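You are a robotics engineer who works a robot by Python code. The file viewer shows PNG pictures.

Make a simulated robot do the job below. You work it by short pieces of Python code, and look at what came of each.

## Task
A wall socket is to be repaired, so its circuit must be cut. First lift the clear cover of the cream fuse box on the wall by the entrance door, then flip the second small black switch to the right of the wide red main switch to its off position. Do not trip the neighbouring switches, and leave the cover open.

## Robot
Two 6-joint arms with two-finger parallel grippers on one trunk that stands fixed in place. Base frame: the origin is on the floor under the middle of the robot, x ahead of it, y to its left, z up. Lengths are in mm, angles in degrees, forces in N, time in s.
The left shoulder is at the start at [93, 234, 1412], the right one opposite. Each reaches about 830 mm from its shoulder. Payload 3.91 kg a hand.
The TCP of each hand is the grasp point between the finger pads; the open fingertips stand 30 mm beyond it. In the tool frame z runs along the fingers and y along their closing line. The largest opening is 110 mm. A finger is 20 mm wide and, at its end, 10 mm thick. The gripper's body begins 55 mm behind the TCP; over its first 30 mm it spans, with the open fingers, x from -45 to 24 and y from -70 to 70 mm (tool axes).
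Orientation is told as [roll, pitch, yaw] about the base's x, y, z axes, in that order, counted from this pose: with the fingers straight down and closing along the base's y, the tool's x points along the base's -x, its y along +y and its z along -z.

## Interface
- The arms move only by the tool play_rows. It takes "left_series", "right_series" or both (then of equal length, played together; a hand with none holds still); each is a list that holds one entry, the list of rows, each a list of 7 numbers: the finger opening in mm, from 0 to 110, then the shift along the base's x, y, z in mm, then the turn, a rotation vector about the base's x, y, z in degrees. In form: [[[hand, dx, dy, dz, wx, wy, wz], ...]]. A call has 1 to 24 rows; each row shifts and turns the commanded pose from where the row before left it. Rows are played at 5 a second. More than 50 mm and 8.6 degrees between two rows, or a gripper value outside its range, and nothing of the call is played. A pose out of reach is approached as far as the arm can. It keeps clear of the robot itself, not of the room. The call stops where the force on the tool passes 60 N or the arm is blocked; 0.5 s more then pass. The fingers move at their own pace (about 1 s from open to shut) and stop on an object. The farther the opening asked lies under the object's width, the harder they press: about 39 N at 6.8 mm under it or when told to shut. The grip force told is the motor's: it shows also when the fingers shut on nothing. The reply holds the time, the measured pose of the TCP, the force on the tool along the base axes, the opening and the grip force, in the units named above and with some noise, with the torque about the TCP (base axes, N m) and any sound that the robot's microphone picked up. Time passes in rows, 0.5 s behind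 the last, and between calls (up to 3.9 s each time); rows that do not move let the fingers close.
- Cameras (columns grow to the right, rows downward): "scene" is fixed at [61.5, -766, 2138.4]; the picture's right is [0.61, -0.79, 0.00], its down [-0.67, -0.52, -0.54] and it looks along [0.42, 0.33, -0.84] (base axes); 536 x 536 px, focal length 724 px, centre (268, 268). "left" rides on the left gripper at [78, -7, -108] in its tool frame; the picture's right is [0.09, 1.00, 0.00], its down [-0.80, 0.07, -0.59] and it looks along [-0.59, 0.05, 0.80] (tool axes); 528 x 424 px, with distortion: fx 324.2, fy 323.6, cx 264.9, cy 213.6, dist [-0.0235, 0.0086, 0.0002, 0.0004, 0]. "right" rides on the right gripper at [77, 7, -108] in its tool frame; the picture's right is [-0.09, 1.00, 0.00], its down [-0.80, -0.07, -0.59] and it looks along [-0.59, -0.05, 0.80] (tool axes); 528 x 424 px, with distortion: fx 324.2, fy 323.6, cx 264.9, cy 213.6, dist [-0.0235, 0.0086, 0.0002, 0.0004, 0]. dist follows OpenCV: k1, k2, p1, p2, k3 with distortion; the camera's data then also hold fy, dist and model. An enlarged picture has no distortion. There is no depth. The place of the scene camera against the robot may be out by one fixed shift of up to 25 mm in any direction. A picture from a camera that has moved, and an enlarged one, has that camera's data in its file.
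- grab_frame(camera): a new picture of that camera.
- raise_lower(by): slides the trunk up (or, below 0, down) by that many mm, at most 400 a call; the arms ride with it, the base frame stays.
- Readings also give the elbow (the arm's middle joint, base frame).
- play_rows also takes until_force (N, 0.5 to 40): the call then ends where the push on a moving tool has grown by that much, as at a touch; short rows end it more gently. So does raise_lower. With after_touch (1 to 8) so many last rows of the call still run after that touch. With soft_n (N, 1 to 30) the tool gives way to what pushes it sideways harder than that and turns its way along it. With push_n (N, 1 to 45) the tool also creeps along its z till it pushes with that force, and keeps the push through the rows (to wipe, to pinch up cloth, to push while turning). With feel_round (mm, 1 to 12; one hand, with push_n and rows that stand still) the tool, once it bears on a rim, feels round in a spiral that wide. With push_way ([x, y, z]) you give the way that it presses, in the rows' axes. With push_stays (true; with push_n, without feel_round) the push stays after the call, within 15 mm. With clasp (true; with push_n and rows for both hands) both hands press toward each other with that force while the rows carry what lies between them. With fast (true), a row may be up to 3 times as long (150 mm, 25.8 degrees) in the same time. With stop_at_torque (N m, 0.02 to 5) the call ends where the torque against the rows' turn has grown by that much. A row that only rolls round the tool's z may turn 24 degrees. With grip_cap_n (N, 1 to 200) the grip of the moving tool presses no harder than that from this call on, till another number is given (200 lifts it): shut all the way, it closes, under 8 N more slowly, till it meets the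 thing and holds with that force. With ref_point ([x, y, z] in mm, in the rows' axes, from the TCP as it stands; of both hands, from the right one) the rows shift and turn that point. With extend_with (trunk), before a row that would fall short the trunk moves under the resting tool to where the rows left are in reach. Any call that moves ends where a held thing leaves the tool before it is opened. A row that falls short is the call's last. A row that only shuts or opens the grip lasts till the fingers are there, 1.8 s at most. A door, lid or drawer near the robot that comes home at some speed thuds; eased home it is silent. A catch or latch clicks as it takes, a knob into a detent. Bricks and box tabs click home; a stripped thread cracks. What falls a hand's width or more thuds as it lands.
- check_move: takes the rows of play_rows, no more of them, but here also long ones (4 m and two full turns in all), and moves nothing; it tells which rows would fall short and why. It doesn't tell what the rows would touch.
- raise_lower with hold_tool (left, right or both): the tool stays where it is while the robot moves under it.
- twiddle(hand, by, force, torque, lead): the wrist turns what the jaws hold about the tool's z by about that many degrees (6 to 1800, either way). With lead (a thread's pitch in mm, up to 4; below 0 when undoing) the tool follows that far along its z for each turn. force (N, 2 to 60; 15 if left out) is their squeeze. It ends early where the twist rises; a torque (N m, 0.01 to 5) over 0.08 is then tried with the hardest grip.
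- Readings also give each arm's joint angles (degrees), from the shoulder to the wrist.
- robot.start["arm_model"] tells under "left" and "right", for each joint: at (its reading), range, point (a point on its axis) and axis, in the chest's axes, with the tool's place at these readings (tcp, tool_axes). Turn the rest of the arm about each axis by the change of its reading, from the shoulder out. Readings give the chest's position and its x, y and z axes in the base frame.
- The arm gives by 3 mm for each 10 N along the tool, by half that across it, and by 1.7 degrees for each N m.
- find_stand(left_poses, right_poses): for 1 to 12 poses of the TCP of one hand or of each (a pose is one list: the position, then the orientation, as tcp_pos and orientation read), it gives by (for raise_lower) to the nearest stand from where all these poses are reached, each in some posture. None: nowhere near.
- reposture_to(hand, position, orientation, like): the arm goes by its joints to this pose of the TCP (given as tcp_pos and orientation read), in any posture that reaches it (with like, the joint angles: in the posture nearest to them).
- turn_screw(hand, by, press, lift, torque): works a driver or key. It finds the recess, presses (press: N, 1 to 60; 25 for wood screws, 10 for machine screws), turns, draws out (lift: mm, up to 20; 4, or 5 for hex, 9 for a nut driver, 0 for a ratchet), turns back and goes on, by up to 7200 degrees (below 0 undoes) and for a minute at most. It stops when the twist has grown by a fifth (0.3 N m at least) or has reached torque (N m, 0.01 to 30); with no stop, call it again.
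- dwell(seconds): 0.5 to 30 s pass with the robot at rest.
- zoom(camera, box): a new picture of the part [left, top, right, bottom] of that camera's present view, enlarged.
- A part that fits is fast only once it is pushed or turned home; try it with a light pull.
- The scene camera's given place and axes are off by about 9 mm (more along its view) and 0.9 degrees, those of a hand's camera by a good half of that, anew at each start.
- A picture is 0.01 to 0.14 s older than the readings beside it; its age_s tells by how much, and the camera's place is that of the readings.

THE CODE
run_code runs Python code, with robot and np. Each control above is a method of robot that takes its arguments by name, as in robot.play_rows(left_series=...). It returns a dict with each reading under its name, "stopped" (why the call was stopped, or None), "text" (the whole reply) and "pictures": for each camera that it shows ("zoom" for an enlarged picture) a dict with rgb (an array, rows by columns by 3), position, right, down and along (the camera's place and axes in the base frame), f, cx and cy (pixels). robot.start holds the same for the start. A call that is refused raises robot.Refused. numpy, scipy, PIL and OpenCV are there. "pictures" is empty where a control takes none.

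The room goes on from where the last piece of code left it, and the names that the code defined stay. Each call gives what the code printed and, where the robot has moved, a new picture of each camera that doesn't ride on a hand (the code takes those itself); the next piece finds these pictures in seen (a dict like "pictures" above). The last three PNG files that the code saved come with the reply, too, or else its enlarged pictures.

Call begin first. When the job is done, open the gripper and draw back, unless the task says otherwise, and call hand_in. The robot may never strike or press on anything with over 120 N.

Request:
begin()

```text
The code runs in /workdir/runs/start0.
t: 0.0
left_tcp_pos: [640.9, 233.7, 1112.3]
left_orientation: [0.1, 0.1, 0.0]
left_contact_force: [-0.7, 1.5, 0.3]
left_moment: [-0.02, -0.01, 0.01]
left_gripper_width: 109.8
left_grip_force: 0.1
left_joint angles: [48.6, 11.3, 0.0, 68.0, 13.7, -115.3, 8.3]
left_elbow: [371.6, 272.3, 1197.4]
right_tcp_pos: [345.7, -443.1, 1545.0]
right_orientation: [0.2, 0.1, 0.0]
right_contact_force: [0.3, -0.8, 0.1]
right_moment: [0.03, 0.03, -0.02]
right_gripper_width: 110.0
right_grip_force: 0.0
right_joint angles: [13.5, 140.2, 0.0, 94.6, 141.2, -99.3, 6.4]
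right_elbow: [56.4, -456.7, 1673.0]
trunk travel left (down, up): [-901.0, 39.0]
chest position: [5.2, -1.6, 1406.1]
chest axes: [[1.0, 0.0, -0.0037], [0.0, 1.0, 0.0011], [0.0037, -0.0011, 1.0]]
at 0 s; pictures: scene
```

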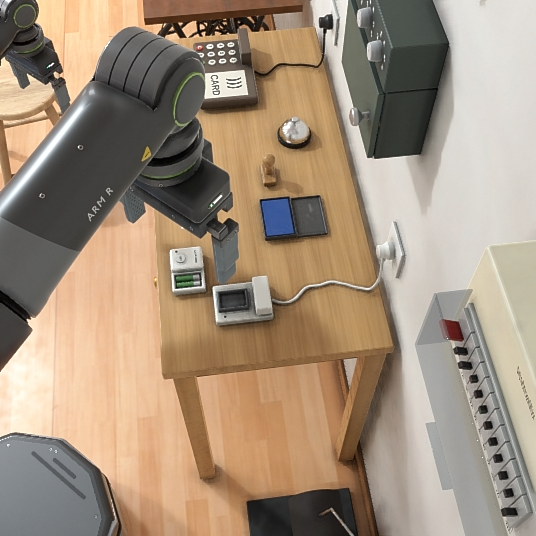

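```python
from PIL import Image
import json
print({k:v for k,v in robot.start.items() if k not in('pictures','text')})
def sv(p,name):
    Image.fromarray(np.asarray(p['rgb']).astype(np.uint8)).save(name)
r=robot.zoom(camera='scene',box=[356,230,536,536]); z0=r['pictures']['zoom']; sv(z0,'z0.png')
print({k:v for k,v in z0.items() if k!='rgb'})
r=robot.grab_frame(camera='right'); pr=r['pictures']['right']; sv(pr,'r.png')
print({k:v for k,v in pr.items() if k!='rgb'})
r=robot.grab_frame(camera='left'); pl=r['pictures']['left']; sv(pl,'l.png')
```

```text
{'stopped': None, 't': 0.0, 'left_tcp_pos': [640.9, 233.7, 1112.3], 'left_orientation': [0.1, 0.1, 0.0], 'left_contact_force': [-0.7, 1.5, 0.3], 'left_moment': [-0.02, -0.01, 0.01], 'left_gripper_width': 109.8, 'left_grip_force': 0.1, 'left_joint angles': [48.6, 11.3, 0.0, 68.0, 13.7, -115.3, 8.3], 'left_elbow': [371.6, 272.3, 1197.4], 'right_tcp_pos': [345.7, -443.1, 1545.0], 'right_orientation': [0.2, 0.1, 0.0], 'right_contact_force': [0.3, -0.8, 0.1], 'right_moment': [0.03, 0.03, -0.02], 'right_gripper_width': 110.0, 'right_grip_force': 0.0, 'right_joint angles': [13.5, 140.2, 0.0, 94.6, 141.2, -99.3, 6.4], 'right_elbow': [56.4, -456.7, 1673.0], 'trunk travel left (down, up)': [-901.0, 39.0], 'chest position': [5.2, -1.6, 1406.1], 'chest axes': [[1.0, 0.0, -0.0037], [0.0, 1.0, 0.0011], [0.0037, -0.0011, 1.0]], 'arm_model': {'left': {'at': [48.64, 11.32, 0.0, 67.99, 13.66, -115.3, 8.27], 'range': [[-66.0, 170.0], [-23.0, 147.0], [0.0, 0.0], [2.0, 144.0], [-164.0, 164.0], [-115.0, 115.0], [-172.0, 172.0]], 'point': [[74.8, 166.6, 0.3], [87.8, 235.1, 5.9], [166.7, 246.9, -62.3], [364.1, 270.6, -206.8], [455.9, 262.0, -184.2], [631.8, 236.5, -98.7], [632.1, 236.4, -153.7]], 'axis': [[0.0009, -0.9692, -0.2463], [0.6581, -0.1849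, 0.7299], [0.0, 0.0, 0.0], [-0.0385, -0.9764, -0.2126], [-0.892, 0.1295, -0.4332], [-0.1438, -0.9896, 0.0003], [-0.0064, 0.0012, 1.0]], 'slides': [False, False, False, False, False, False, False], 'tcp': [633.0, 236.2, -288.7], 'tool_axes': [[-1.0, 0.0, -0.0064], [0.0001, 1.0, -0.0012], [0.0064, -0.0012, -1.0]]}, 'right': {'at': [13.51, 140.24, 0.0, 94.64, 141.19, -99.34, 6.35], 'range': [[-66.0, 170.0], [-23.0, 147.0], [0.0, 0.0], [2.0, 144.0], [-164.0, 164.0], [-115.0, 115.0], [-172.0, 172.0]], 'point': [[74.8, -163.4, 0.6], [78.8, -233.3, 1.2], [64.1, -300.8, 80.3], [49.3, -457.1, 269.4], [139.0, -459.6, 300.4], [332.2, -438.0, 333.6], [332.5, -438.0, 278.6]], 'axis': [[-0.0009, -0.9686, 0.2485], [-0.9715, -0.058, -0.2298], [0.0, 0.0, 0.0], [-0.1914, 0.7639, 0.6163], [0.9796, 0.1098, 0.1682], [0.1111, -0.9938, 0.0018], [0.0062, -0.0012, -1.0]], 'slides': [False, False, False, False, False, False, False], 'tcp': [333.4, -438.2, 143.6], 'tool_axes': [[-1.0, -0.0005, -0.0062], [-0.0005, 1.0, -0.0012], [0.0062, -0.0012, -1.0]]}}}
{'position': array([  61.5, -766. , 2138.4]), 'right': array([ 0.6106, -0.7919,  0.    ]), 'down': array([-0.6688, -0.5157, -0.5355]), 'along': array([ 0.4241,  0.327 , -0.8445]), 'f': 1267.4, 'cx': 66.6, 'cy': 66.6, 'age_s': 0.02}
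{'position': array([ 267.6, -435.6, 1653.8]), 'right': array([8.810e-02, 9.961e-01, 5.000e-04]), 'down': array([ 0.8014, -0.0712,  0.5939]), 'along': array([ 0.5916, -0.052 , -0.8045]), 'f': 324.2, 'cx': 264.9, 'cy': 213.6, 'fy': 323.6, 'dist': array([-0.0235,  0.0086,  0.0002,  0.0004,  0.    ]), 'model': 'radial', 'age_s': 0.032}
at 0 s; pictures: z0.png, r.png, l.png
```

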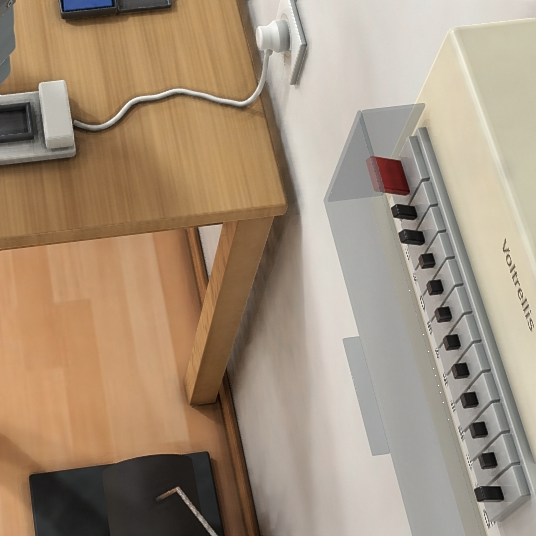

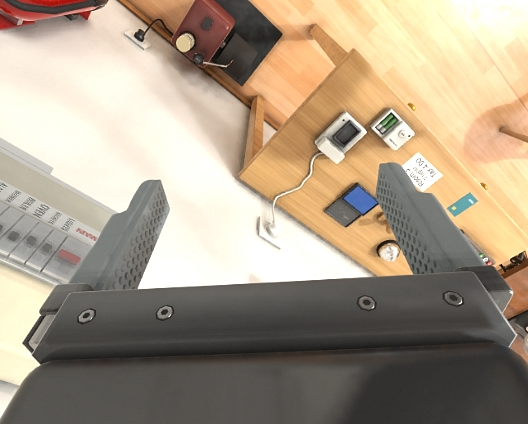

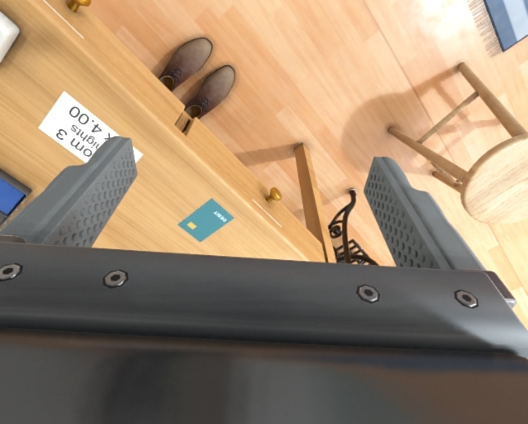

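```python
import cv2
from scipy.spatial.transform import Rotation as Rot
np.set_printoptions(precision=3,suppress=True)
def ray(p,u,v):
    if 'dist' in p and p.get('dist') is not None:
        K=np.array([[p['f'],0,p['cx']],[0,p.get('fy',p['f']),p['cy']],[0,0,1.]])
        x,y=cv2.undistortPoints(np.array([[[u,v]]],float),K,np.array(p['dist'],float))[0,0]
    else:
        x=(u-p['cx'])/p['f']; y=(v-p['cy'])/p['f']
    d=np.array(p['along'])+x*np.array(p['right'])+y*np.array(p['down'])
    return np.array(p['position'],float),d/np.linalg.norm(d)
def tri(*rays):
    A=np.zeros((3,3));b=np.zeros(3)
    for o,d in rays:
        M=np.eye(3)-np.outer(d,d);A+=M;b+=M@o
    X=np.linalg.solve(A,b)
    return X,[round(float(np.linalg.norm(np.cross(X-o,d))),1) for o,d in rays]
def atz(p,u,v,z):
    o,d=ray(p,u,v);return o+d*(z-o[2])/d[2]
def proj(p,X):
    d=np.array(X,float)-p['position']
    c=np.array([d@p['right'],d@p['down'],d@p['along']])
    x,y=c[0]/c[2],c[1]/c[2]
    if 'dist' in p and p.get('dist') is not None:
        k1,k2,p1,p2,k3=p['dist'];r2=x*x+y*y
        s=1+k1*r2+k2*r2*r2
        x,y=x*s+2*p1*x*y+p2*(r2+2*x*x),y*s+p1*(r2+2*y*y)+2*p2*x*y
    return np.array([p['cx']+p['f']*x,p['cy']+p.get('fy',p['f'])*y])
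sc=robot.start['pictures']['scene']
print('red',tri(ray(z0,388,175),ray(pr,68,257)))
print('table corner',tri(ray(sc,393,348),ray(pr,238,177)))
print('table corner front',tri(ray(sc,163,375),ray(pr,353,48)))
print('socket',tri(ray(sc,385,250),ray(pr,268,230)))
for uv in [(393,348),(317,28),(163,375)]:
    print(atz(sc,*uv,760))
for uv in [(403,212),(410,237),(427,261),(434,287),(444,314),(451,342),(460,370),(469,400),(478,429),(488,460),(488,493)]:
    print(atz(z0,*uv,1370))
r=robot.zoom(camera='right',box=[0,120,170,290]); z1=r['pictures']['zoom']; sv(z1,'z1.png')
r=robot.zoom(camera='scene',box=[406,280,526,400]); z2=r['pictures']['zoom']; sv(z2,'z2.png')
r=robot.zoom(camera='scene',box=[406,400,536,530]); z3=r['pictures']['zoom']; sv(z3,'z3.png')
```

```text
red (array([ 513.188, -694.57 , 1373.758]), [3.2, 3.2])
table corner (array([ 755.439, -563.702,  777.809]), [7.2, 7.2])
table corner front (array([ 420.901, -226.919,  767.942]), [9.0, 9.0])
socket (array([ 802.718, -474.948,  997.911]), [0.9, 0.9])
[ 756.475 -562.896  760.   ]
[1482.16   152.644  760.   ]
[ 414.532 -220.34   760.   ]
[ 493.601 -717.105 1370.   ]
[ 480.388 -729.864 1370.   ]
[ 472.093 -747.165 1370.   ]
[ 458.803 -759.64  1370.   ]
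[ 446.392 -773.671 1370.   ]
[ 432.534 -786.185 1370.   ]
[ 419.774 -799.382 1370.   ]
[ 406.201 -812.857 1370.   ]
[ 393.52  -825.702 1370.   ]
[ 380.444 -839.268 1370.   ]
[ 363.045 -848.34  1370.   ]
at 0 s; pictures: z1.png, z2.png, z3.png
```

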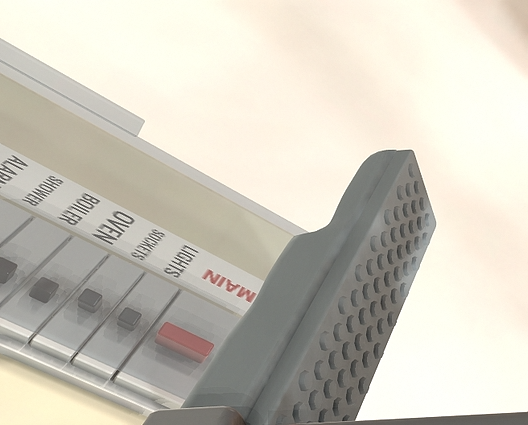

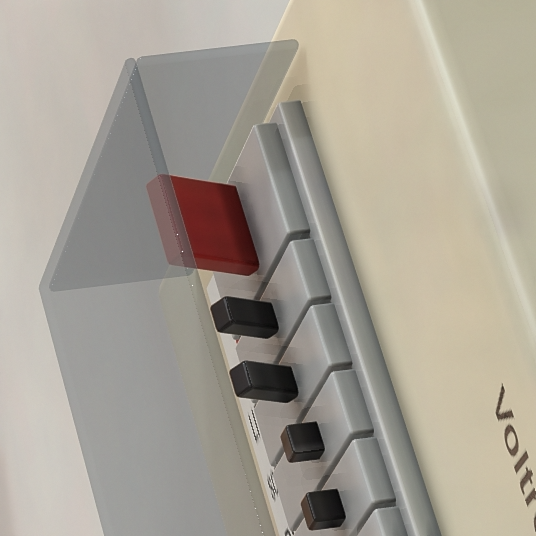

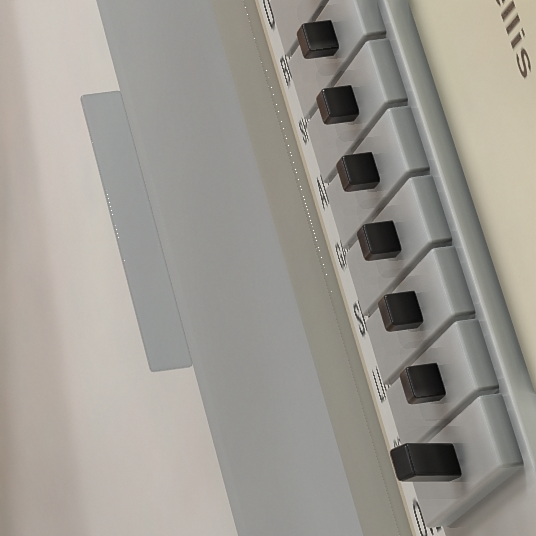

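```python
R0=np.diag([-1.,1,-1])
def o2R(o): return Rot.from_euler('xyz',o,degrees=True).as_matrix()@R0
def R2o(R): return Rot.from_matrix(R@R0.T).as_euler('xyz',degrees=True)
UP=np.array([0,0,1.])
ER=np.array([-1,-1,0])/2**.5; EI=np.array([1,-1,0])/2**.5
def Rface(tilt=0,camup=False,yaw=0):
    # tilt>0: fingers point up
    t=np.radians(tilt)
    ei=Rot.from_euler('z',yaw,degrees=True).apply(EI)
    z=ei*np.cos(t)+UP*np.sin(t); x=-(UP*np.cos(t)-ei*np.sin(t))
    if camup: x=-x
    return np.column_stack([x,np.cross(z,x),z])
st=robot.dwell(seconds=0.5)
def pose(s=None,h='right'):
    s=s or st
    return np.array(s[h+'_tcp_pos'],float),o2R(s[h+'_orientation'])
def rows_to(P,R,g,P0=None,Rs=None,step=40,ang=7,h='right'):
    if P0 is None: P0,Rs=pose(h=h)
    d=np.array(P,float)-P0; w=Rot.from_matrix(R@Rs.T).as_rotvec(degrees=True)
    n=int(max(1,np.ceil(np.linalg.norm(d)/step),np.ceil(np.linalg.norm(w)/ang)))
    return [[float(g)]+list(map(float,d/n))+list(map(float,w/n)) for _ in range(n)]
for tilt,camup in [(0,False),(-20,False),(-30,False),(0,True)]:
    P=np.array([440,-780,1400.])-200*EI
    rows=rows_to(P,Rface(tilt,camup),110,ang=8.5)
    print(tilt,camup,len(rows),R2o(Rface(tilt,camup)))
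    print(robot.check_move(right_series=[rows])['text'])
```

```text
solution.py:74: UserWarning: Gimbal lock detected. Setting third angle to zero since it is not possible to uniquely determine all angles.
0 False 12 [-45. -90.   0.]
right hand would fall short: row 3, 4, 5, 6, 7, 8, 9, 10, 11, 12 (row 3: joint 5 at its end (1 is at the shoulder); short by 20.0 mm and 8.0 degrees; the last pose is in reach with the trunk moved by -400.0 mm; with extend_with the robot looks for a place from which the rows are in reach)
-20 False 10 [  0. -70. -45.]
right hand would fall short: row 3, 4, 5, 6, 7, 8, 9, 10 (row 3: joint 5 at its end (1 is at the shoulder); short by 25.0 mm and 8.0 degrees; the last pose is in reach with the trunk moved by -350.0 mm; with extend_with the robot looks for a place from which the rows are in reach)
-30 False 9 [ -0. -60. -45.]
right hand would fall short: row 2, 3, 4, 5, 6, 7, 8, 9 (row 2: joint 5 at its end (1 is at the shoulder); short by 5.0 mm and 1.0 degrees; the last pose is in reach with the trunk moved by -350.0 mm; with extend_with the robot looks for a place from which the rows are in reach)
0 True 18 [-135.   90.    0.]
right hand would fall short: row 9, 10, 11, 12, 13, 14, 15, 16, 17, 18 (row 9: joint 5 at its end (1 is at the shoulder); short by 10.0 mm and 6.0 degrees; the last pose is in reach with the trunk moved by -400.0 mm; with extend_with the robot looks for a place from which the rows are in reach)
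at 1 s; pictures: scene
```

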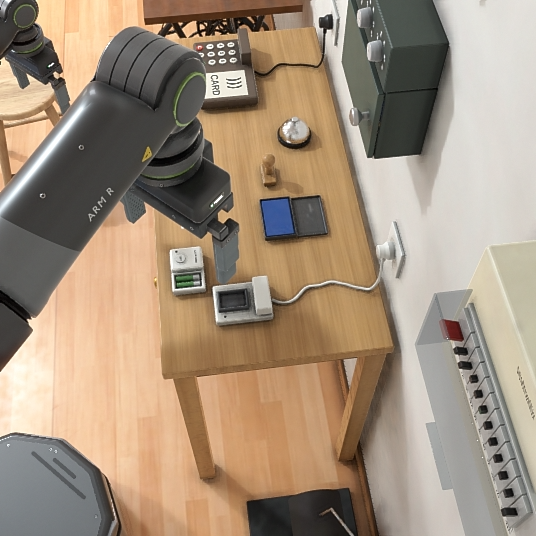

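```python
import warnings; warnings.filterwarnings('ignore')
from scipy.optimize import least_squares
AM=robot.start['arm_model']
def fk(q,h='right',chest=None,allp=False):
    m=AM[h]; R=np.eye(3); t=np.zeros(3); pts=[]
    for i in range(7):
        a=np.array(m['axis'][i]); p=np.array(m['point'][i])
        pts.append(R@p+t)
        if np.linalg.norm(a)<.5: continue
        Ri=Rot.from_rotvec(a/np.linalg.norm(a)*np.radians(q[i]-m['at'][i])).as_matrix()
        t=R@(p-Ri@p)+t; R=R@Ri
    c=np.array(chest if chest is not None else st['chest position']); C=np.array(st['chest axes']).T
    P=C@(R@np.array(m['tcp'])+t)+c; Rt=C@R@np.array(m['tool_axes']).T
    if allp: return P,Rt,[C@p+c for p in pts]
    return P,Rt
print(fk(st['right_joint angles']),pose())
rg=np.array(AM['right']['range']); idx=[0,1,3,4,5,6]
def ik(P,R,q0,chest=None):
    def f(x):
        q=np.zeros(7);q[idx]=x
        p,r=fk(q,chest=chest)
        return np.r_[(p-P)/5,Rot.from_matrix(r@R.T).as_rotvec(degrees=True)]
    s=least_squares(f,np.clip(np.array(q0,float)[idx],rg[idx,0]+.01,rg[idx,1]-.01),bounds=(rg[idx,0],rg[idx,1]),max_nfev=60)
    q=np.zeros(7);q[idx]=s.x
    return q,np.linalg.norm(s.fun)
def allik(P,R,chest=None,n=20):
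    out=[];rs=np.random.RandomState(0)
    for k in range(n):
        q,e=ik(P,R,rs.uniform(rg[:,0],rg[:,1]),chest)
        if e<.2 and not any(np.abs(q-o).max()<3 for o in out): out.append(q)
    return out
np.set_printoptions(precision=1,suppress=True)
for dz in [0,-150]:
  ch=np.array(st['chest position'])+[0,0,dz]
  for dist in [200,30]:
    for tilt,camup in [(0,False),(0,True)]:
        P=np.array([440,-780,1370.])-dist*EI
        for q in allik(P,Rface(tilt,camup),ch,14):
            print(dz,dist,tilt,camup,q,'elbow',fk(q,chest=ch,allp=True)[2][3])
```

```text
(array([ 339.036, -440.532, 1547.889]), array([[-1.   , -0.001, -0.   ],
       [-0.001,  1.   ,  0.001],
       [ 0.   ,  0.001, -1.   ]])) (array([ 345.7, -443.6, 1545.3]), array([[-1.   ,  0.   , -0.002],
       [ 0.   ,  1.   ,  0.003],
       [ 0.002,  0.003, -1.   ]]))
at 1 s; pictures: none, as the robot has not moved
```

```python
import time
t0=time.time()
rs=np.random.RandomState(1)
P=np.array([440,-780,1370.])-30*EI
for k in range(8):
    q,e=ik(P,Rface(0,False),rs.uniform(rg[:,0],rg[:,1]))
    print(q,round(e,2))
print(time.time()-t0)
for dist in [200,100,30]:
  for tilt,camup in [(0,False),(-20,False),(20,False),(0,True)]:
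    P=np.array([440,-780,1370.])-dist*EI
    R=Rface(tilt+.01,camup)
    print(dist,tilt,camup,robot.find_stand(right_poses=[list(map(float,P))+list(map(float,R2o(R)))])['text'])
```

```text
[ -66.   121.7    0.    76.8  -33.6  -57.5 -172. ] 17.81
[-37.1 107.2   0.   91.7 -19.6 -54.2 141.3] 10.26
[-37.1 107.2   0.   91.7 -19.6 -54.2 141.3] 10.26
[ 110.4   74.2    0.   144.   164.  -115.  -172. ] 140.05
[-37.1 107.2   0.   91.7 160.4  54.2 -38.7] 10.27
[-37.1 107.2   0.   91.7 160.4  54.2 -38.7] 10.27
[-37.1 107.2   0.   91.7 160.4  54.2 -38.7] 10.27
[ -66.   121.7    0.    76.8  -33.6  -57.5 -172. ] 17.81
0.6020746231079102
200 0 False by: -500.0
200 -20 False by: -400.0
200 20 False by: -500.0
200 0 True by: -500.0
100 0 False by: -500.0
100 -20 False by: -400.0
100 20 False by: -500.0
100 0 True by: -500.0
30 0 False by: -400.0
30 -20 False by: -300.0
30 20 False by: -500.0
30 0 True by: -400.0
at 1 s; pictures: scene
```

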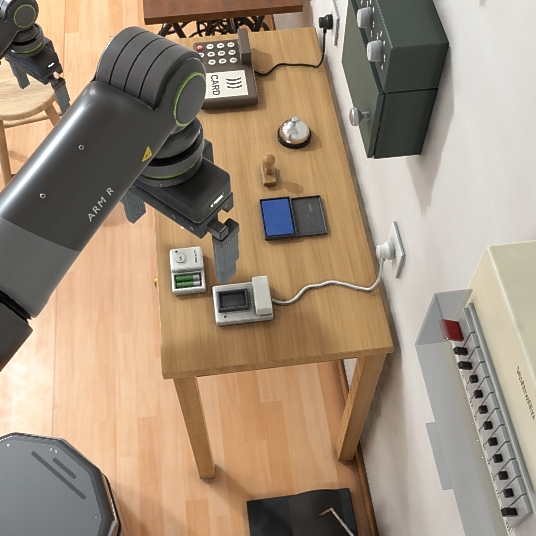

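```python
for dz in [-450,-550,-620]:
  ch=np.array(st['chest position'])+[0,0,dz]
  for dist,z in [(200,1370),(30,1320),(30,1370),(130,1450),(60,1520)]:
    for tilt,camup in [(0,False),(25,False)]:
        P=np.array([440,-780,z])-dist*EI
        sol=allik(P,Rface(tilt,camup),ch,8)
        print(dz,dist,z,tilt,camup,[list(map(int,q)) for q in sol],'elbow',[fk(q,chest=ch,allp=True)[2][3].round() for q in sol[:1]])
```

```text
-450 200 1370 0 False [[55, 123, 0, 86, 65, -73, 31], [94, 90, 0, 89, 31, -102, 6], [55, 123, 0, 87, -114, 73, -148]] elbow [array([  10., -532., 1125.])]
-450 200 1370 25 False [] elbow []
-450 30 1320 0 False [[77, 88, 0, 66, 33, -70, 6], [18, 125, 0, 62, -104, 38, -146]] elbow [array([ 193., -558., 1052.])]
-450 30 1320 25 False [] elbow []
-450 30 1370 0 False [[100, 78, 0, 54, 17, -73, -8], [100, 78, 0, 54, -162, 73, 171], [2, 135, 0, 46, -76, 33, -161]] elbow [array([ 246., -522., 1101.])]
-450 30 1370 25 False [[64, 93, 0, 67, 30, -39, 19], [19, 120, 0, 64, -151, 22, -109]] elbow [array([ 163., -568., 1041.])]
-450 130 1450 0 False [[122, 69, 0, 56, 1, -88, -16], [14, 143, 0, 48, -74, 46, -165], [14, 143, 0, 48, 105, -46, 14]] elbow [array([ 253., -476., 1172.])]
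-450 130 1450 25 False [[92, 85, 0, 74, 25, -63, 1], [33, 128, 0, 70, -129, 33, -131]] elbow [array([ 208., -546., 1080.])]
-450 60 1520 0 False [] elbow []
-450 60 1520 25 False [[128, 68, 0, 32, 8, -44, -25]] elbow [array([ 243., -466., 1193.])]
-550 200 1370 0 False [[24, 146, 0, 56, 100, -54, 18], [128, 66, 0, 64, -4, -99, -19], [24, 146, 0, 56, -79, 54, -161]] elbow [array([   6., -429., 1138.])]
-550 200 1370 25 False [[102, 83, 0, 82, 22, -76, -1], [44, 130, 0, 79, -125, 43, -136], [43, 130, 0, 79, 54, -43, 43]] elbow [array([ 217., -534., 1002.])]
-550 30 1320 0 False [[121, 70, 0, 36, 2, -68, -17], [-21, 143, 0, 13, -32, 42, 169]] elbow [array([ 251., -479., 1070.])]
-550 30 1320 25 False [[90, 81, 0, 56, 26, -45, -4], [3, 132, 0, 50, -135, 12, -107]] elbow [array([ 232., -538.,  974.])]
-550 30 1370 0 False [] elbow []
-550 30 1370 25 False [[112, 73, 0, 41, 18, -43, -19], [112, 73, 0, 41, -161, 43, 160]] elbow [array([ 255., -498., 1038.])]
-550 130 1450 0 False [] elbow []
-550 130 1450 25 False [[129, 66, 0, 45, 4, -57, -22]] elbow [array([ 246., -457., 1101.])]
-550 60 1520 0 False [] elbow []
-550 60 1520 25 False [] elbow []
-620 200 1370 0 False [[149, 56, 0, 34, -21, -84, -22], [149, 56, 0, 35, 158, 84, 157]] elbow [array([ 201., -399., 1102.])]
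-620 200 1370 25 False [[124, 68, 0, 64, 6, -73, -18], [24, 145, 0, 56, -97, 30, -147]] elbow [array([ 252., -468., 1013.])]
-620 30 1320 0 False [] elbow []
-620 30 1320 25 False [[121, 70, 0, 33, 13, -40, -24]] elbow [array([ 250., -481.,  999.])]
-620 30 1370 0 False [] elbow []
-620 30 1370 25 False [] elbow []
-620 130 1450 0 False [] elbow []
-620 130 1450 25 False [] elbow []
-620 60 1520 0 False [] elbow []
-620 60 1520 25 False [] elbow []
at 1 s; pictures: none, as the robot has not moved
```

```python
for P,o in [([620,260,1400],[0,-50,0]),([600,260,1450],[0,-70,0])]:
    rows=rows_to(P,o2R(o),110,h='left')
    print(len(rows),robot.check_move(left_series=[rows])['text'])
```

```text
8 left hand would fall short: row 1, 2, 3, 4, 5, 6, 7, 8 (row 1: joint 5 at its end (1 is at the shoulder); short by 25.0 mm and 4.0 degrees; another posture of the arm reaches the last pose; with extend_with the robot looks for a place from which the rows are in reach)
11 left hand would fall short: row 1, 2, 3, 4 (row 1: joint 5 at its end (1 is at the shoulder); short by 19.0 mm and 4.0 degrees; another posture of the arm reaches the last pose; with extend_with the robot looks for a place from which the rows are in reach)
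at 1 s; pictures: scene
```

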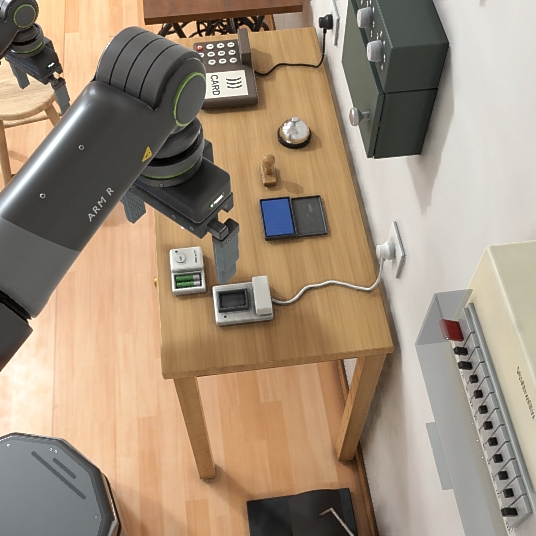

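```python
def jrows(q1,h,g,n=None,chest=None):
    q0=np.array(st[h+'_joint angles']); q1=np.array(q1,float)
    for n in ([n] if n else range(2,80)):
        ps=[fk(q0+(q1-q0)*k/n,h,chest) for k in range(n+1)]
        rows=[[float(g)]+list(map(float,b[0]-a[0]))+list(map(float,Rot.from_matrix(b[1]@a[1].T).as_rotvec(degrees=True))) for a,b in zip(ps,ps[1:])]
        A=np.array(rows)
        if np.linalg.norm(A[:,1:4],axis=1).max()<35 and np.linalg.norm(A[:,4:],axis=1).max()<6: break
    return rows,ps
rows,ps=jrows([72,11.3,0,80,13.7,-98,8.3],'left',110)
for p,R in ps: print(p,R2o(R))
print(robot.check_move(left_series=[rows])['text'])
```

```text
[ 636.5  234.9 1115.9] [ 0.1 -0.1  0. ]
[ 653.6  227.7 1141.4] [-0.2 -4.8 -0.8]
[ 669.2  220.3 1168.2] [-0.4 -9.5 -1.5]
[ 683.4  212.6 1196. ] [ -0.6 -14.2  -2.3]
[ 696.1  204.8 1224.9] [ -0.8 -18.8  -3. ]
[ 707.2  196.8 1254.6] [ -0.8 -23.5  -3.8]
[ 716.5  188.6 1285.2] [ -0.9 -28.2  -4.7]
[ 724.   180.3 1316.6] [ -0.9 -32.9  -5.5]
[ 729.8  171.8 1348.5] [ -0.8 -37.5  -6.5]
[ 733.6  163.3 1381. ] [ -0.6 -42.2  -7.5]
[ 735.4  154.8 1413.8] [ -0.3 -46.9  -8.6]
[ 735.3  146.2 1446.9] [  0.1 -51.5  -9.9]
every row is in reach
at 1 s; pictures: scene
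```

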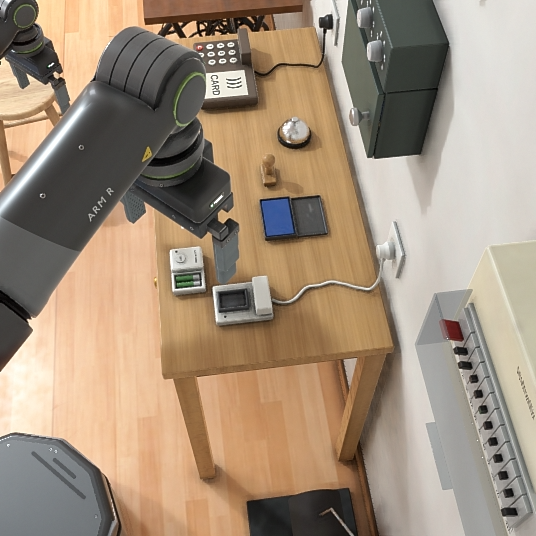

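```python
st=robot.play_rows(left_series=[rows]); print(st['text'])
st=robot.raise_lower(by=-240); print(st['text'])
r=robot.grab_frame(camera='left'); sv(r['pictures']['left'],'l.png')
r=robot.grab_frame(camera='right'); pr1=r['pictures']['right']; sv(pr1,'r.png')
```

```text
t: 3.4
left_tcp_pos: [740.5, 145.0, 1442.7]
left_orientation: [0.2, -51.6, -9.9]
left_contact_force: [-0.3, 1.7, -0.7]
left_moment: [-0.03, -0.01, 0.01]
left_gripper_width: 109.8
left_grip_force: 0.0
left_joint angles: [71.8, 11.3, 0.0, 80.4, 13.7, -97.9, 8.3]
left_elbow: [435.5, 237.2, 1324.7]
right_tcp_pos: [346.1, -443.1, 1545.3]
right_orientation: [0.2, 0.1, 0.0]
right_contact_force: [-0.2, -0.6, -0.3]
right_moment: [0.03, -0.01, -0.01]
right_gripper_width: 110.0
right_grip_force: 0.1
right_joint angles: [13.5, 140.3, 0.0, 94.5, 141.3, -99.4, 6.3]
right_elbow: [56.4, -456.7, 1673.0]
left joints allow a turn about the tool's z of: [180.0, -160.0]
trunk travel left (down, up): [-901.0, 39.0]
chest position: [5.7, -1.7, 1406.1]
chest axes: [[1.0, 0.0, -0.0041], [0.0, 1.0, 0.0012], [0.0041, -0.0012, 1.0]]
t: 6.8
left_tcp_pos: [740.0, 144.5, 1202.8]
left_orientation: [0.2, -51.4, -10.0]
left_contact_force: [0.4, 0.0, 0.1]
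left_moment: [-0.01, 0.03, -0.01]
left_gripper_width: 109.8
left_grip_force: 0.1
left_joint angles: [71.6, 11.3, 0.0, 80.2, 13.6, -97.8, 8.2]
left_elbow: [435.4, 236.7, 1087.8]
right_tcp_pos: [345.4, -441.4, 1305.8]
right_orientation: [0.2, 0.1, 0.0]
right_contact_force: [0.1, -0.3, 0.7]
right_moment: [-0.02, 0.04, -0.01]
right_gripper_width: 110.0
right_grip_force: 0.0
right_joint angles: [13.5, 140.0, 0.0, 94.9, 141.0, -99.1, 6.5]
right_elbow: [56.1, -461.4, 1439.9]
trunk travel left (down, up): [-661.0, 279.0]
chest position: [3.4, -2.1, 1168.4]
chest axes: [[1.0, 0.0, -0.0037], [0.0, 1.0, 0.0014], [0.0037, -0.0014, 1.0]]
at 7 s; pictures: scene, l.png, r.png
```

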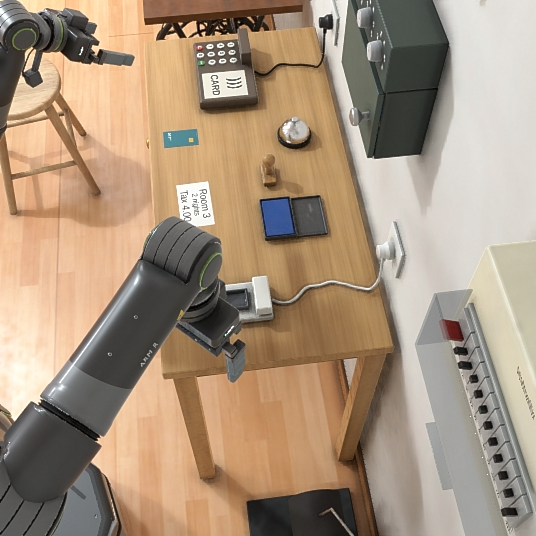

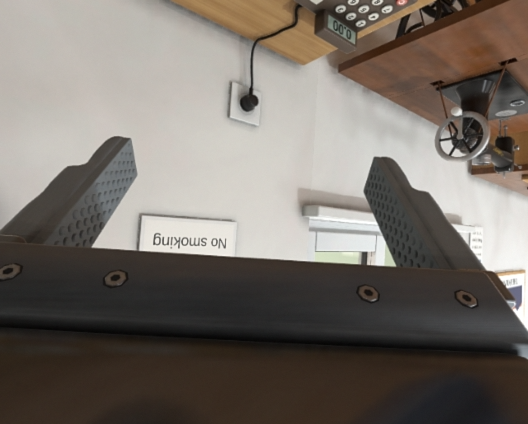

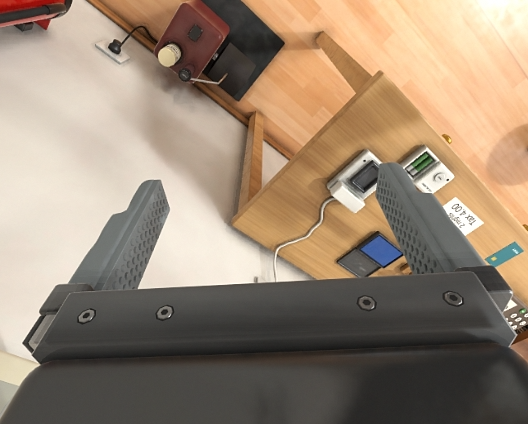

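```python
st=robot.raise_lower(by=-230); print(st['text'])
C0=np.array([440,-780,1370.])
def W(X): 
    d=np.array(X)-C0; return np.array([d@ER,-d@EI,X[2]])   # right, out, z
def B(r,o,z): 
    X=C0+r*ER-o*EI; X[2]=z; return X
for tgt,tilt in [((0,230,1370),0),((-30,260,1380),-10),((0,200,1370),0),((-30,230,1400),-10)]:
    sol=allik(B(*tgt),Rface(tilt),None,10)
    print(tgt,tilt,[list(map(int,q)) for q in sol])
```

```text
t: 10.2
left_tcp_pos: [739.1, 145.1, 974.6]
left_orientation: [0.2, -51.4, -10.0]
left_contact_force: [0.6, 0.1, -1.2]
left_moment: [0.01, 0.0, -0.02]
left_gripper_width: 109.8
left_grip_force: 0.0
left_joint angles: [71.9, 11.3, 0.0, 79.9, 13.7, -97.8, 8.2]
left_elbow: [436.4, 237.3, 860.1]
right_tcp_pos: [345.5, -440.4, 1076.2]
right_orientation: [0.2, 0.1, 0.0]
right_contact_force: [-0.2, 0.8, -0.3]
right_moment: [0.02, 0.03, 0.01]
right_gripper_width: 110.0
right_grip_force: 0.0
right_joint angles: [13.1, 140.4, 0.0, 94.5, 141.4, -99.1, 6.1]
right_elbow: [56.3, -457.0, 1204.4]
trunk travel left (down, up): [-431.0, 509.0]
chest position: [3.7, -2.1, 938.4]
chest axes: [[1.0, 0.0, -0.0037], [0.0, 1.0, 0.0015], [0.0037, -0.0015, 1.0]]
(0, 230, 1370) 0 [[52, 130, 0, 86, 71, -71, 33], [105, 82, 0, 89, 21, -110, -1], [52, 130, 0, 86, -108, 71, -146]]
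(-30, 260, 1380) -10 [[39, 145, 0, 79, 92, -71, 33], [39, 145, 0, 79, -87, 71, -146]]
(0, 200, 1370) 0 [[47, 130, 0, 82, 71, -67, 32], [102, 83, 0, 85, 22, -104, 0], [47, 130, 0, 82, -108, 67, -147]]
(-30, 230, 1400) -10 [[31, 146, 0, 70, 97, -66, 28], [31, 146, 0, 70, -82, 66, -151]]
at 10 s; pictures: scene
```

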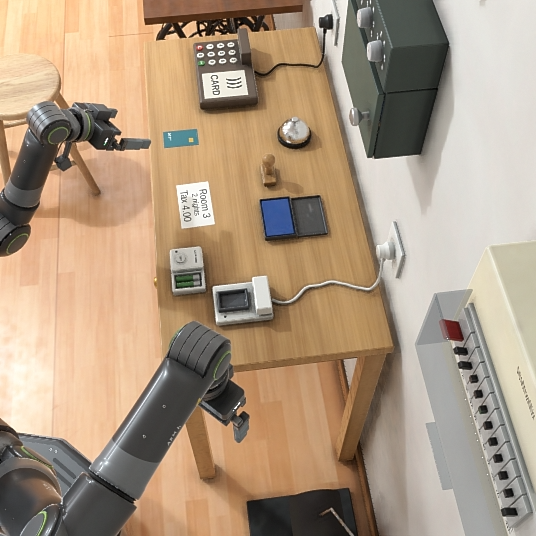

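```python
qA,e=ik(B(0,210,1370),Rface(0),[102,83,0,85,22,-104,0]); print(qA,e)
q0=np.array(st['right_joint angles'])
for k in np.linspace(0,1,11):
    P,R,pts=fk(q0+(qA-q0)*k,allp=True)
    print(W(P),W(P+30*R[:,2]),'wrist',W(pts[5]),'elbow',pts[3])
```

```text
[ 103.5   83.4    0.    86.9   22.  -106.7   -1. ] 1.0243036409087559e-13
[-168.7  311.6 1079.4] [-168.8  311.6 1049.4] wrist [-168.2  311.5 1269.5] elbow [  55.2 -458.8 1207.7]
[-141.2  285.6 1101. ] [-142.6  279.9 1071.6] wrist [-132.   321.7 1287.4] elbow [  36.8 -485.5 1180.4]
[-117.1  260.  1123.7] [-119.9  248.9 1095.9] wrist [ -99.1  330.3 1299.3] elbow [  28.9 -509.7 1150.6]
[ -96.3  236.1 1148.1] [-100.3  220.1 1123. ] wrist [ -70.5  337.2 1306.9] elbow [  31.4 -530.6 1120.9]
[ -78.4  215.  1174.8] [ -83.3  194.9 1153.1] wrist [ -47.1  342.5 1312.1] elbow [  43.8 -547.4 1093.9]
[ -62.9  198.  1203.8] [ -68.3  174.4 1186. ] wrist [ -29.   347.1 1316.5] elbow [  64.5 -559.5 1072. ]
[ -49.3  186.2 1235. ] [ -54.6  160.  1221.3] wrist [ -16.2  351.9 1321.9] elbow [  91.7 -566.2 1057.3]
[ -36.9  180.7 1268.1] [ -41.5  152.6 1258.4] wrist [  -8.   358.1 1329.5] elbow [ 122.8 -567.2 1051. ]
[ -25.1  182.3 1302.2] [ -28.5  153.1 1296.3] wrist [  -3.4  367.3 1339.9] elbow [ 155.2 -562.3 1054. ]
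[ -13.   191.9 1336.6] [ -14.8  162.1 1333.9] wrist [  -1.2  380.8 1353.6] elbow [ 185.9 -551.4 1066.2]
[   0.  210. 1370.] [  -0.  180. 1370.] wrist [   0.  400. 1370.] elbow [ 212.3 -534.9 1087. ]
at 10 s; pictures: none, as the robot has not moved
```

```python
R=Rface(-2)
st=robot.reposture_to(hand='right',position=list(map(float,B(0,210,1370))),orientation=list(map(float,R2o(R))),like=list(map(float,qA))); print(st['text'])
def look(name='r.png',rot=True):
    p=robot.grab_frame(camera='right')['pictures']['right']; sv(p,name); return p
pv1=look()
```

```text
Traceback (most recent call last):
  File "code12", line 3, in <module>
    st=robot.reposture_to(hand='right',position=list(map(float,B(0,210,1370))),orientation=list(map(float,R2o(R))),like=list(map(float,qA))); print(st['text'])
Refused: it found no way there; nothing moved
at 10 s; pictures: scene
```

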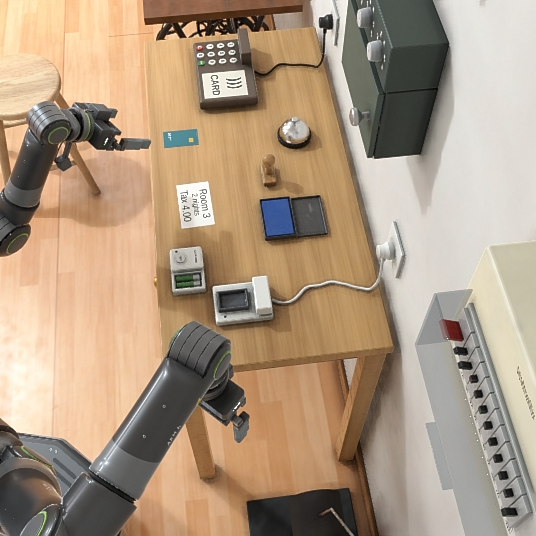

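```python
rows,ps=jrows(qA,'right',110); print(len(rows))
print(robot.check_move(right_series=[rows[:24]])['text'])
qB,e=ik(B(0,200,1370),Rface(0),[47,130,0,82,71,-67,32])
rowsB,ps=jrows(qB,'right',110); print(len(rowsB))
print(robot.check_move(right_series=[rowsB[:24]])['text'])
for tgt,tilt in [((0,210,1370),-2),((0,180,1370),5),((0,180,1340),10),((0,150,1340),10)]:
    R=Rface(tilt)
    print(tgt,tilt,robot.find_stand(right_poses=[list(map(float,B(*tgt)))+list(map(float,R2o(R)))])['text'],ik(B(*tgt),R,qA))
```

```text
20
every row is in reach
18
every row is in reach
(0, 210, 1370) -2 by: 0.0 (array([ 106.1,   81.4,    0. ,   85.5,   19.1, -109. ,   -3.3]), np.float64(9.999891711109825e-14))
(0, 180, 1370) 5 by: 0.0 (array([ 93.6,  89.1,   0. ,  85.9,  29.2, -94.1,   5.5]), np.float64(5.0988443254327e-13))
(0, 180, 1340) 10 by: -100.0 (array([ 69.3, 107.2,   0. ,  90.5,  45.1, -78.3,  25.5]), np.float64(3.7162766555090285))
(0, 150, 1340) 10 by: -100.0 (array([ 64.9, 107.2,   0. ,  86.2,  45.2, -71.8,  25.8]), np.float64(2.8189064070089787))
at 10 s; pictures: scene
```

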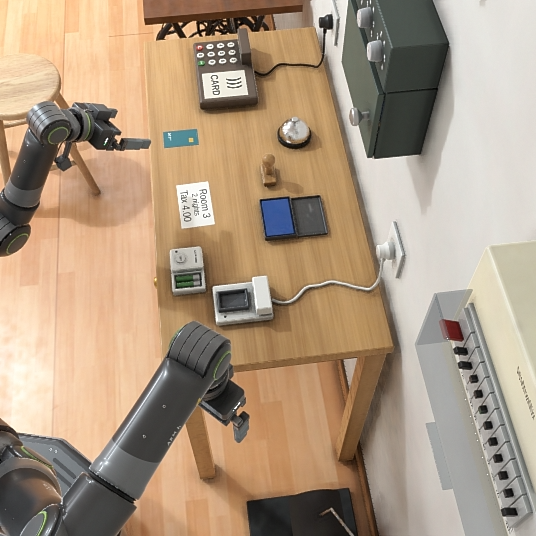

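```python
st=robot.play_rows(right_series=[rows]); print(st['text'])
def look(name='r.png'):
    p=robot.grab_frame(camera='right')['pictures']['right']; sv(p,name); return p
pv1=look()
print(W(pose()[0]))
```

```text
t: 15.2
left_tcp_pos: [740.1, 144.7, 974.4]
left_orientation: [0.2, -51.4, -10.0]
left_contact_force: [-0.4, -1.2, -1.0]
left_moment: [0.0, 0.01, 0.02]
left_gripper_width: 109.8
left_grip_force: 0.0
left_joint angles: [72.0, 11.4, 0.0, 79.6, 13.8, -97.7, 8.2]
left_elbow: [434.3, 237.5, 854.5]
right_tcp_pos: [294.8, -630.0, 1367.6]
right_orientation: [-52.9, -89.8, 8.0]
right_contact_force: [0.3, -0.1, -0.3]
right_moment: [-0.01, 0.01, 0.03]
right_gripper_width: 110.0
right_grip_force: 0.1
right_joint angles: [49.4, 131.0, 0.0, 83.9, 72.3, -68.8, 32.6]
right_elbow: [-12.0, -508.0, 1134.6]
right joints allow a turn about the tool's z of: [140.0, -200.0]
trunk travel left (down, up): [-431.0, 509.0]
chest position: [3.9, -1.5, 935.4]
chest axes: [[1.0, 0.0, -0.0032], [0.0, 1.0, 0.0016], [0.0032, -0.0016, 1.0]]
[  -3.4  208.7 1367.6]
at 15 s; pictures: scene, r.png
```

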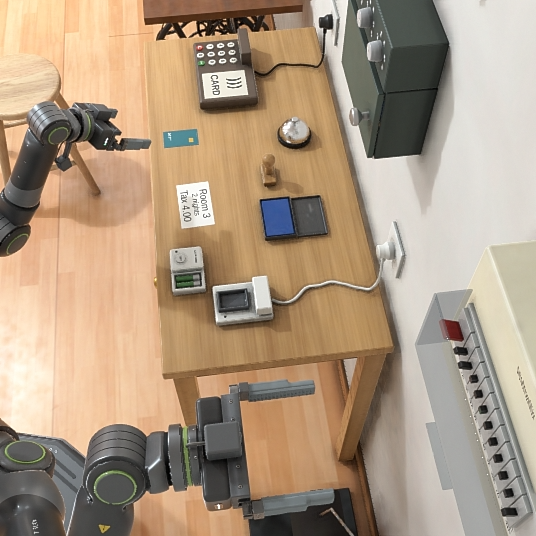

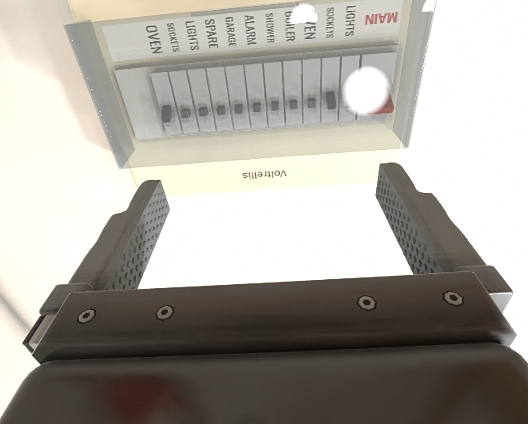

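```python
def zm(box,name,cam='right',flip=True):
    p=robot.zoom(camera=cam,box=box)['pictures']['zoom']
    a=np.asarray(p['rgb']).astype(np.uint8)
    if flip and cam=='right':
        # turn picture by 180 degrees and adapt the camera data
        a=a[::-1,::-1].copy(); h,w=a.shape[:2]
        p=dict(p); p['rgb']=a; p['right']=-np.array(p['right']); p['down']=-np.array(p['down']); p['cx']=w-1-p['cx']; p['cy']=h-1-p['cy']
    Image.fromarray(a).save(name); return p
def go(P,R,g,step=30,ang=6,**kw):
    global st
    rows=rows_to(P,R,g,step=step,ang=ang)
    c=robot.check_move(right_series=[rows])['text']
    if 'every row' not in c: print('CHECK:',c); return False
    st=robot.play_rows(right_series=[rows],**kw); rep(); return True
def rep():
    P,R=pose()
    F=np.array(st['right_contact_force'])
    print('t',st['t'],'W',W(P),'F(r,out,z)',np.array([F@ER,-F@EI,F[2]]),'grip',st['right_gripper_width'],'q',st['right_joint angles'],'stop',st['stopped'],[ (k,st[k]) for k in st if 'sound' in k or 'heard' in k])
za=zm([60,0,460,220],'za.png')
print({k:v for k,v in za.items() if k!='rgb'},za['rgb'].shape)
go(B(-3,190,1310),Rface(-8),110)
pv2=look()
zb=zm([40,0,480,260],'zb.png')
```

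```text
{'position': array([ 221.5, -550.4, 1290.6]), 'right': array([-0.7, -0.7, -0.1]), 'down': array([ 0.5, -0.4, -0.8]), 'along': array([ 0.5, -0.6,  0.6]), 'f': 421.9, 'cx': 256.3, 'cy': 138.7, 'age_s': 0.04} (425, 528, 3)
t 16.3 W [  -3.2  188.9 1309.2] F(r,out,z) [-0.6  0.8  0. ] grip 110.0 q [60.8, 117.7, 0.0, 89.2, 63.0, -85.3, 29.3] stop None []
at 16 s; pictures: scene, za.png, r.png, zb.png
```

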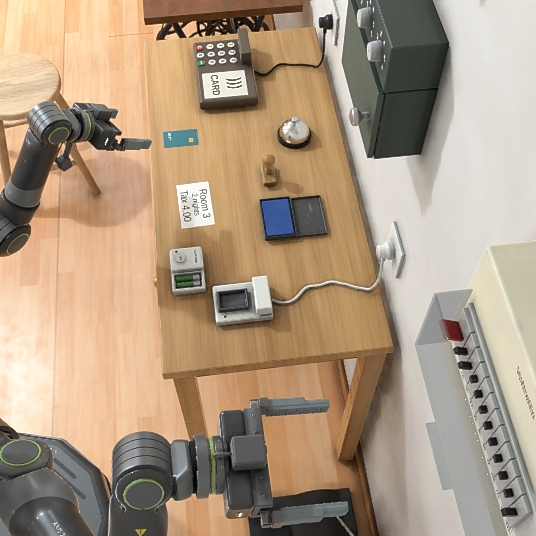

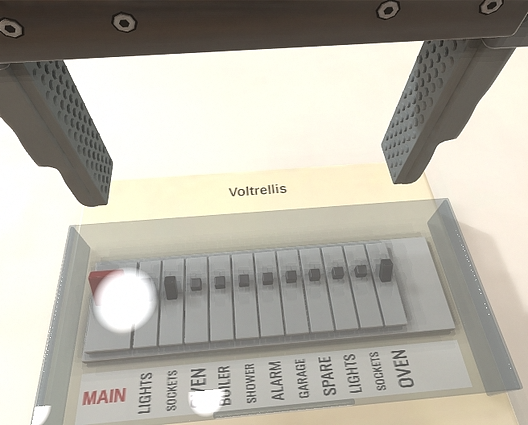

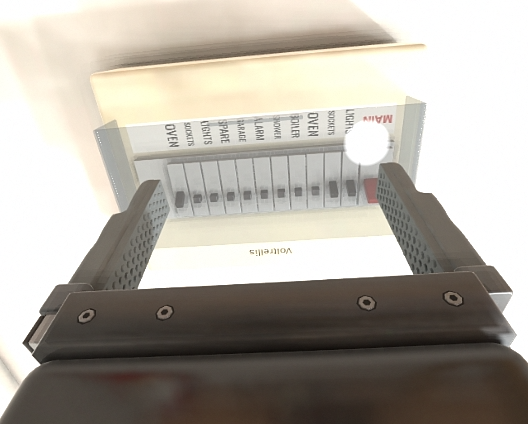

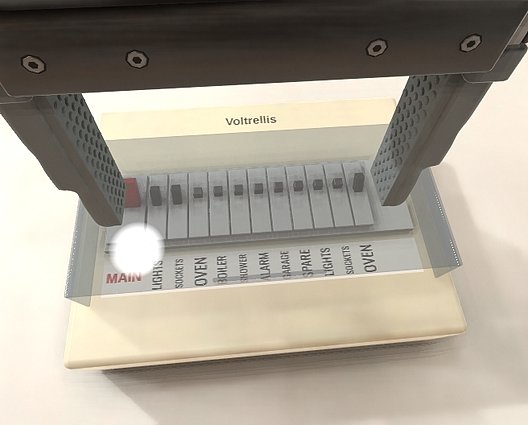

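```python
zb1=zm([290,60,450,190],'zb1.png')
zb2=zm([70,90,230,230],'zb2.png')
zb3=zm([190,70,350,200],'zb3.png')
```

```text
at 16 s; pictures: zb1.png, zb2.png, zb3.png
```

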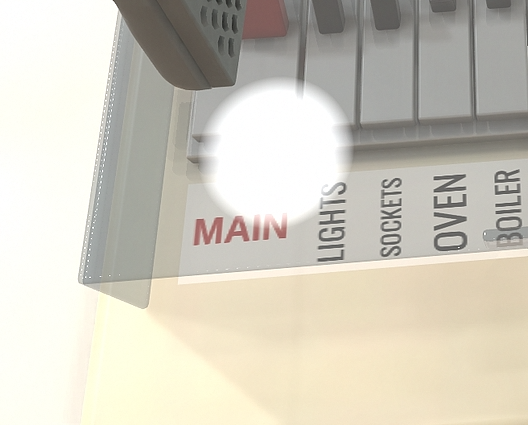

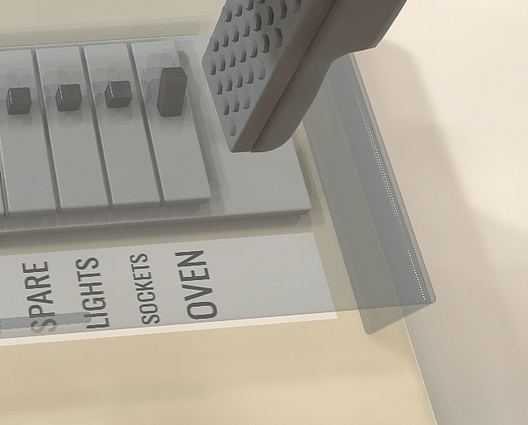

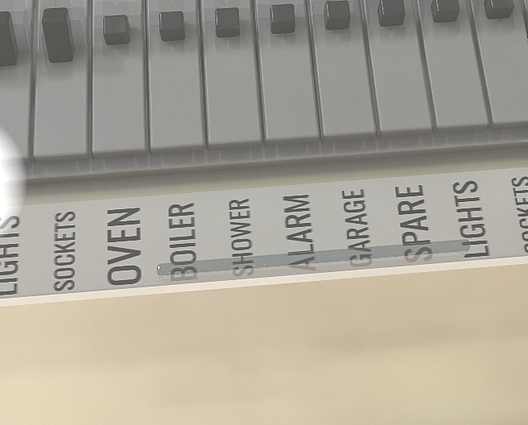

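```python
go(B(-130,200,1390),Rface(-12,yaw=-20),110)
pv3=look()
zc=zm([60,0,460,300],'zc.png')
```

```text
CHECK: right hand would fall short: row 4, 5, 6 (row 4: joint 2 at its end (1 is at the shoulder); short by 23.0 mm and 3.0 degrees; another posture of the arm reaches the last pose; with extend_with the robot looks for a place from which the rows are in reach)
at 16 s; pictures: scene, r.png, zc.png
```

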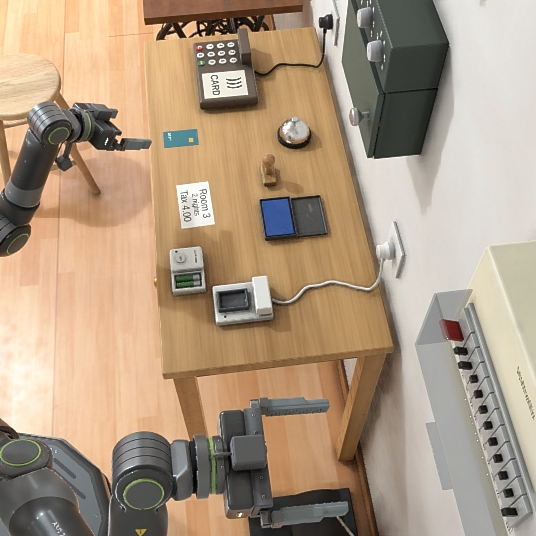

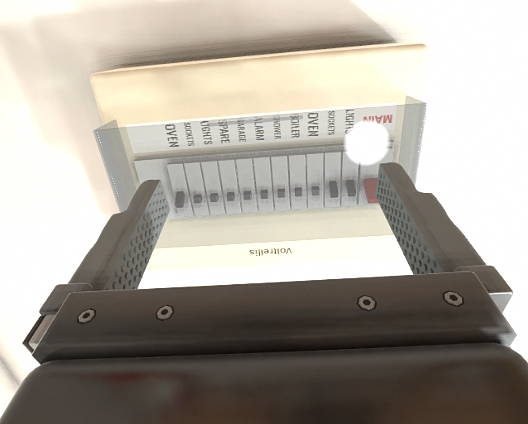

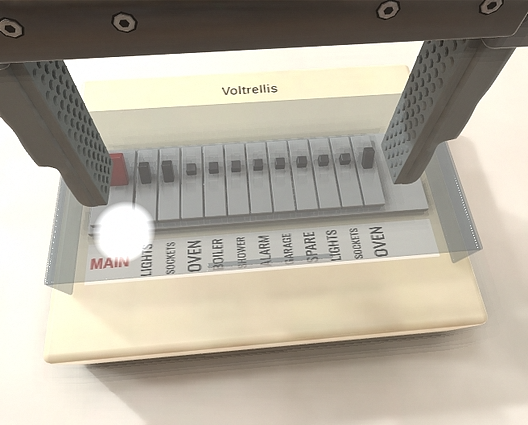

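```python
def T(name,*a):
    X,e=tri(*[ray(p,u,v) for p,u,v in a]); print(name,W(X),e); return X
T('FBL',(zb1,80,283),(z2,42,290))
T('BBL',(zb1,147,307),(z2,190,273))
T('FTL',(za,68,226),(z2,133,60))
T('BTL',(za,83,240),(z2,297,42))
T('tabL',(zb3,158,269),(z3,82,95))
T('tabR',(zb3,470,245),(z3,150,371))
T('FBR',(zb2,435,301),(za,493,393))
T('sw2',(zb3,57,20),(z2,243,380))
T('sw11',(zb2,174,78),(z3,402,460))
go(B(70,190,1375),Rface(-10,yaw=15),110)
pv3=look()
zc=zm([60,0,460,300],'zc.png')
```

```text
FBL [-128.8   37.8 1303.1] [1.1, 1.1]
BBL [-128.4   -5.5 1303.8] [1.2, 1.2]
FTL [-130.4   36.2 1430.3] [1.0, 1.0]
BTL [-130.5   -3.6 1435.3] [4.1, 4.1]
tabL [ -27.3   49.7 1303.2] [3.1, 3.1]
tabR [  50.7   48.9 1302.5] [5.4, 5.4]
FBR [ 124.9   58.7 1300.9] [6.8, 6.8]
sw2 [ -59.4   17.2 1386.8] [1.6, 1.6]
sw11 [  99.9   15.3 1386.5] [5.7, 5.7]
t 17.5 W [  70.4  190.4 1376. ] F(r,out,z) [-1.2  0.2  0.9] grip 110.0 q [39.6, 135.4, 0.0, 50.8, 109.7, -69.5, -5.8] stop None []
at 17 s; pictures: scene, r.png, zc.png
```

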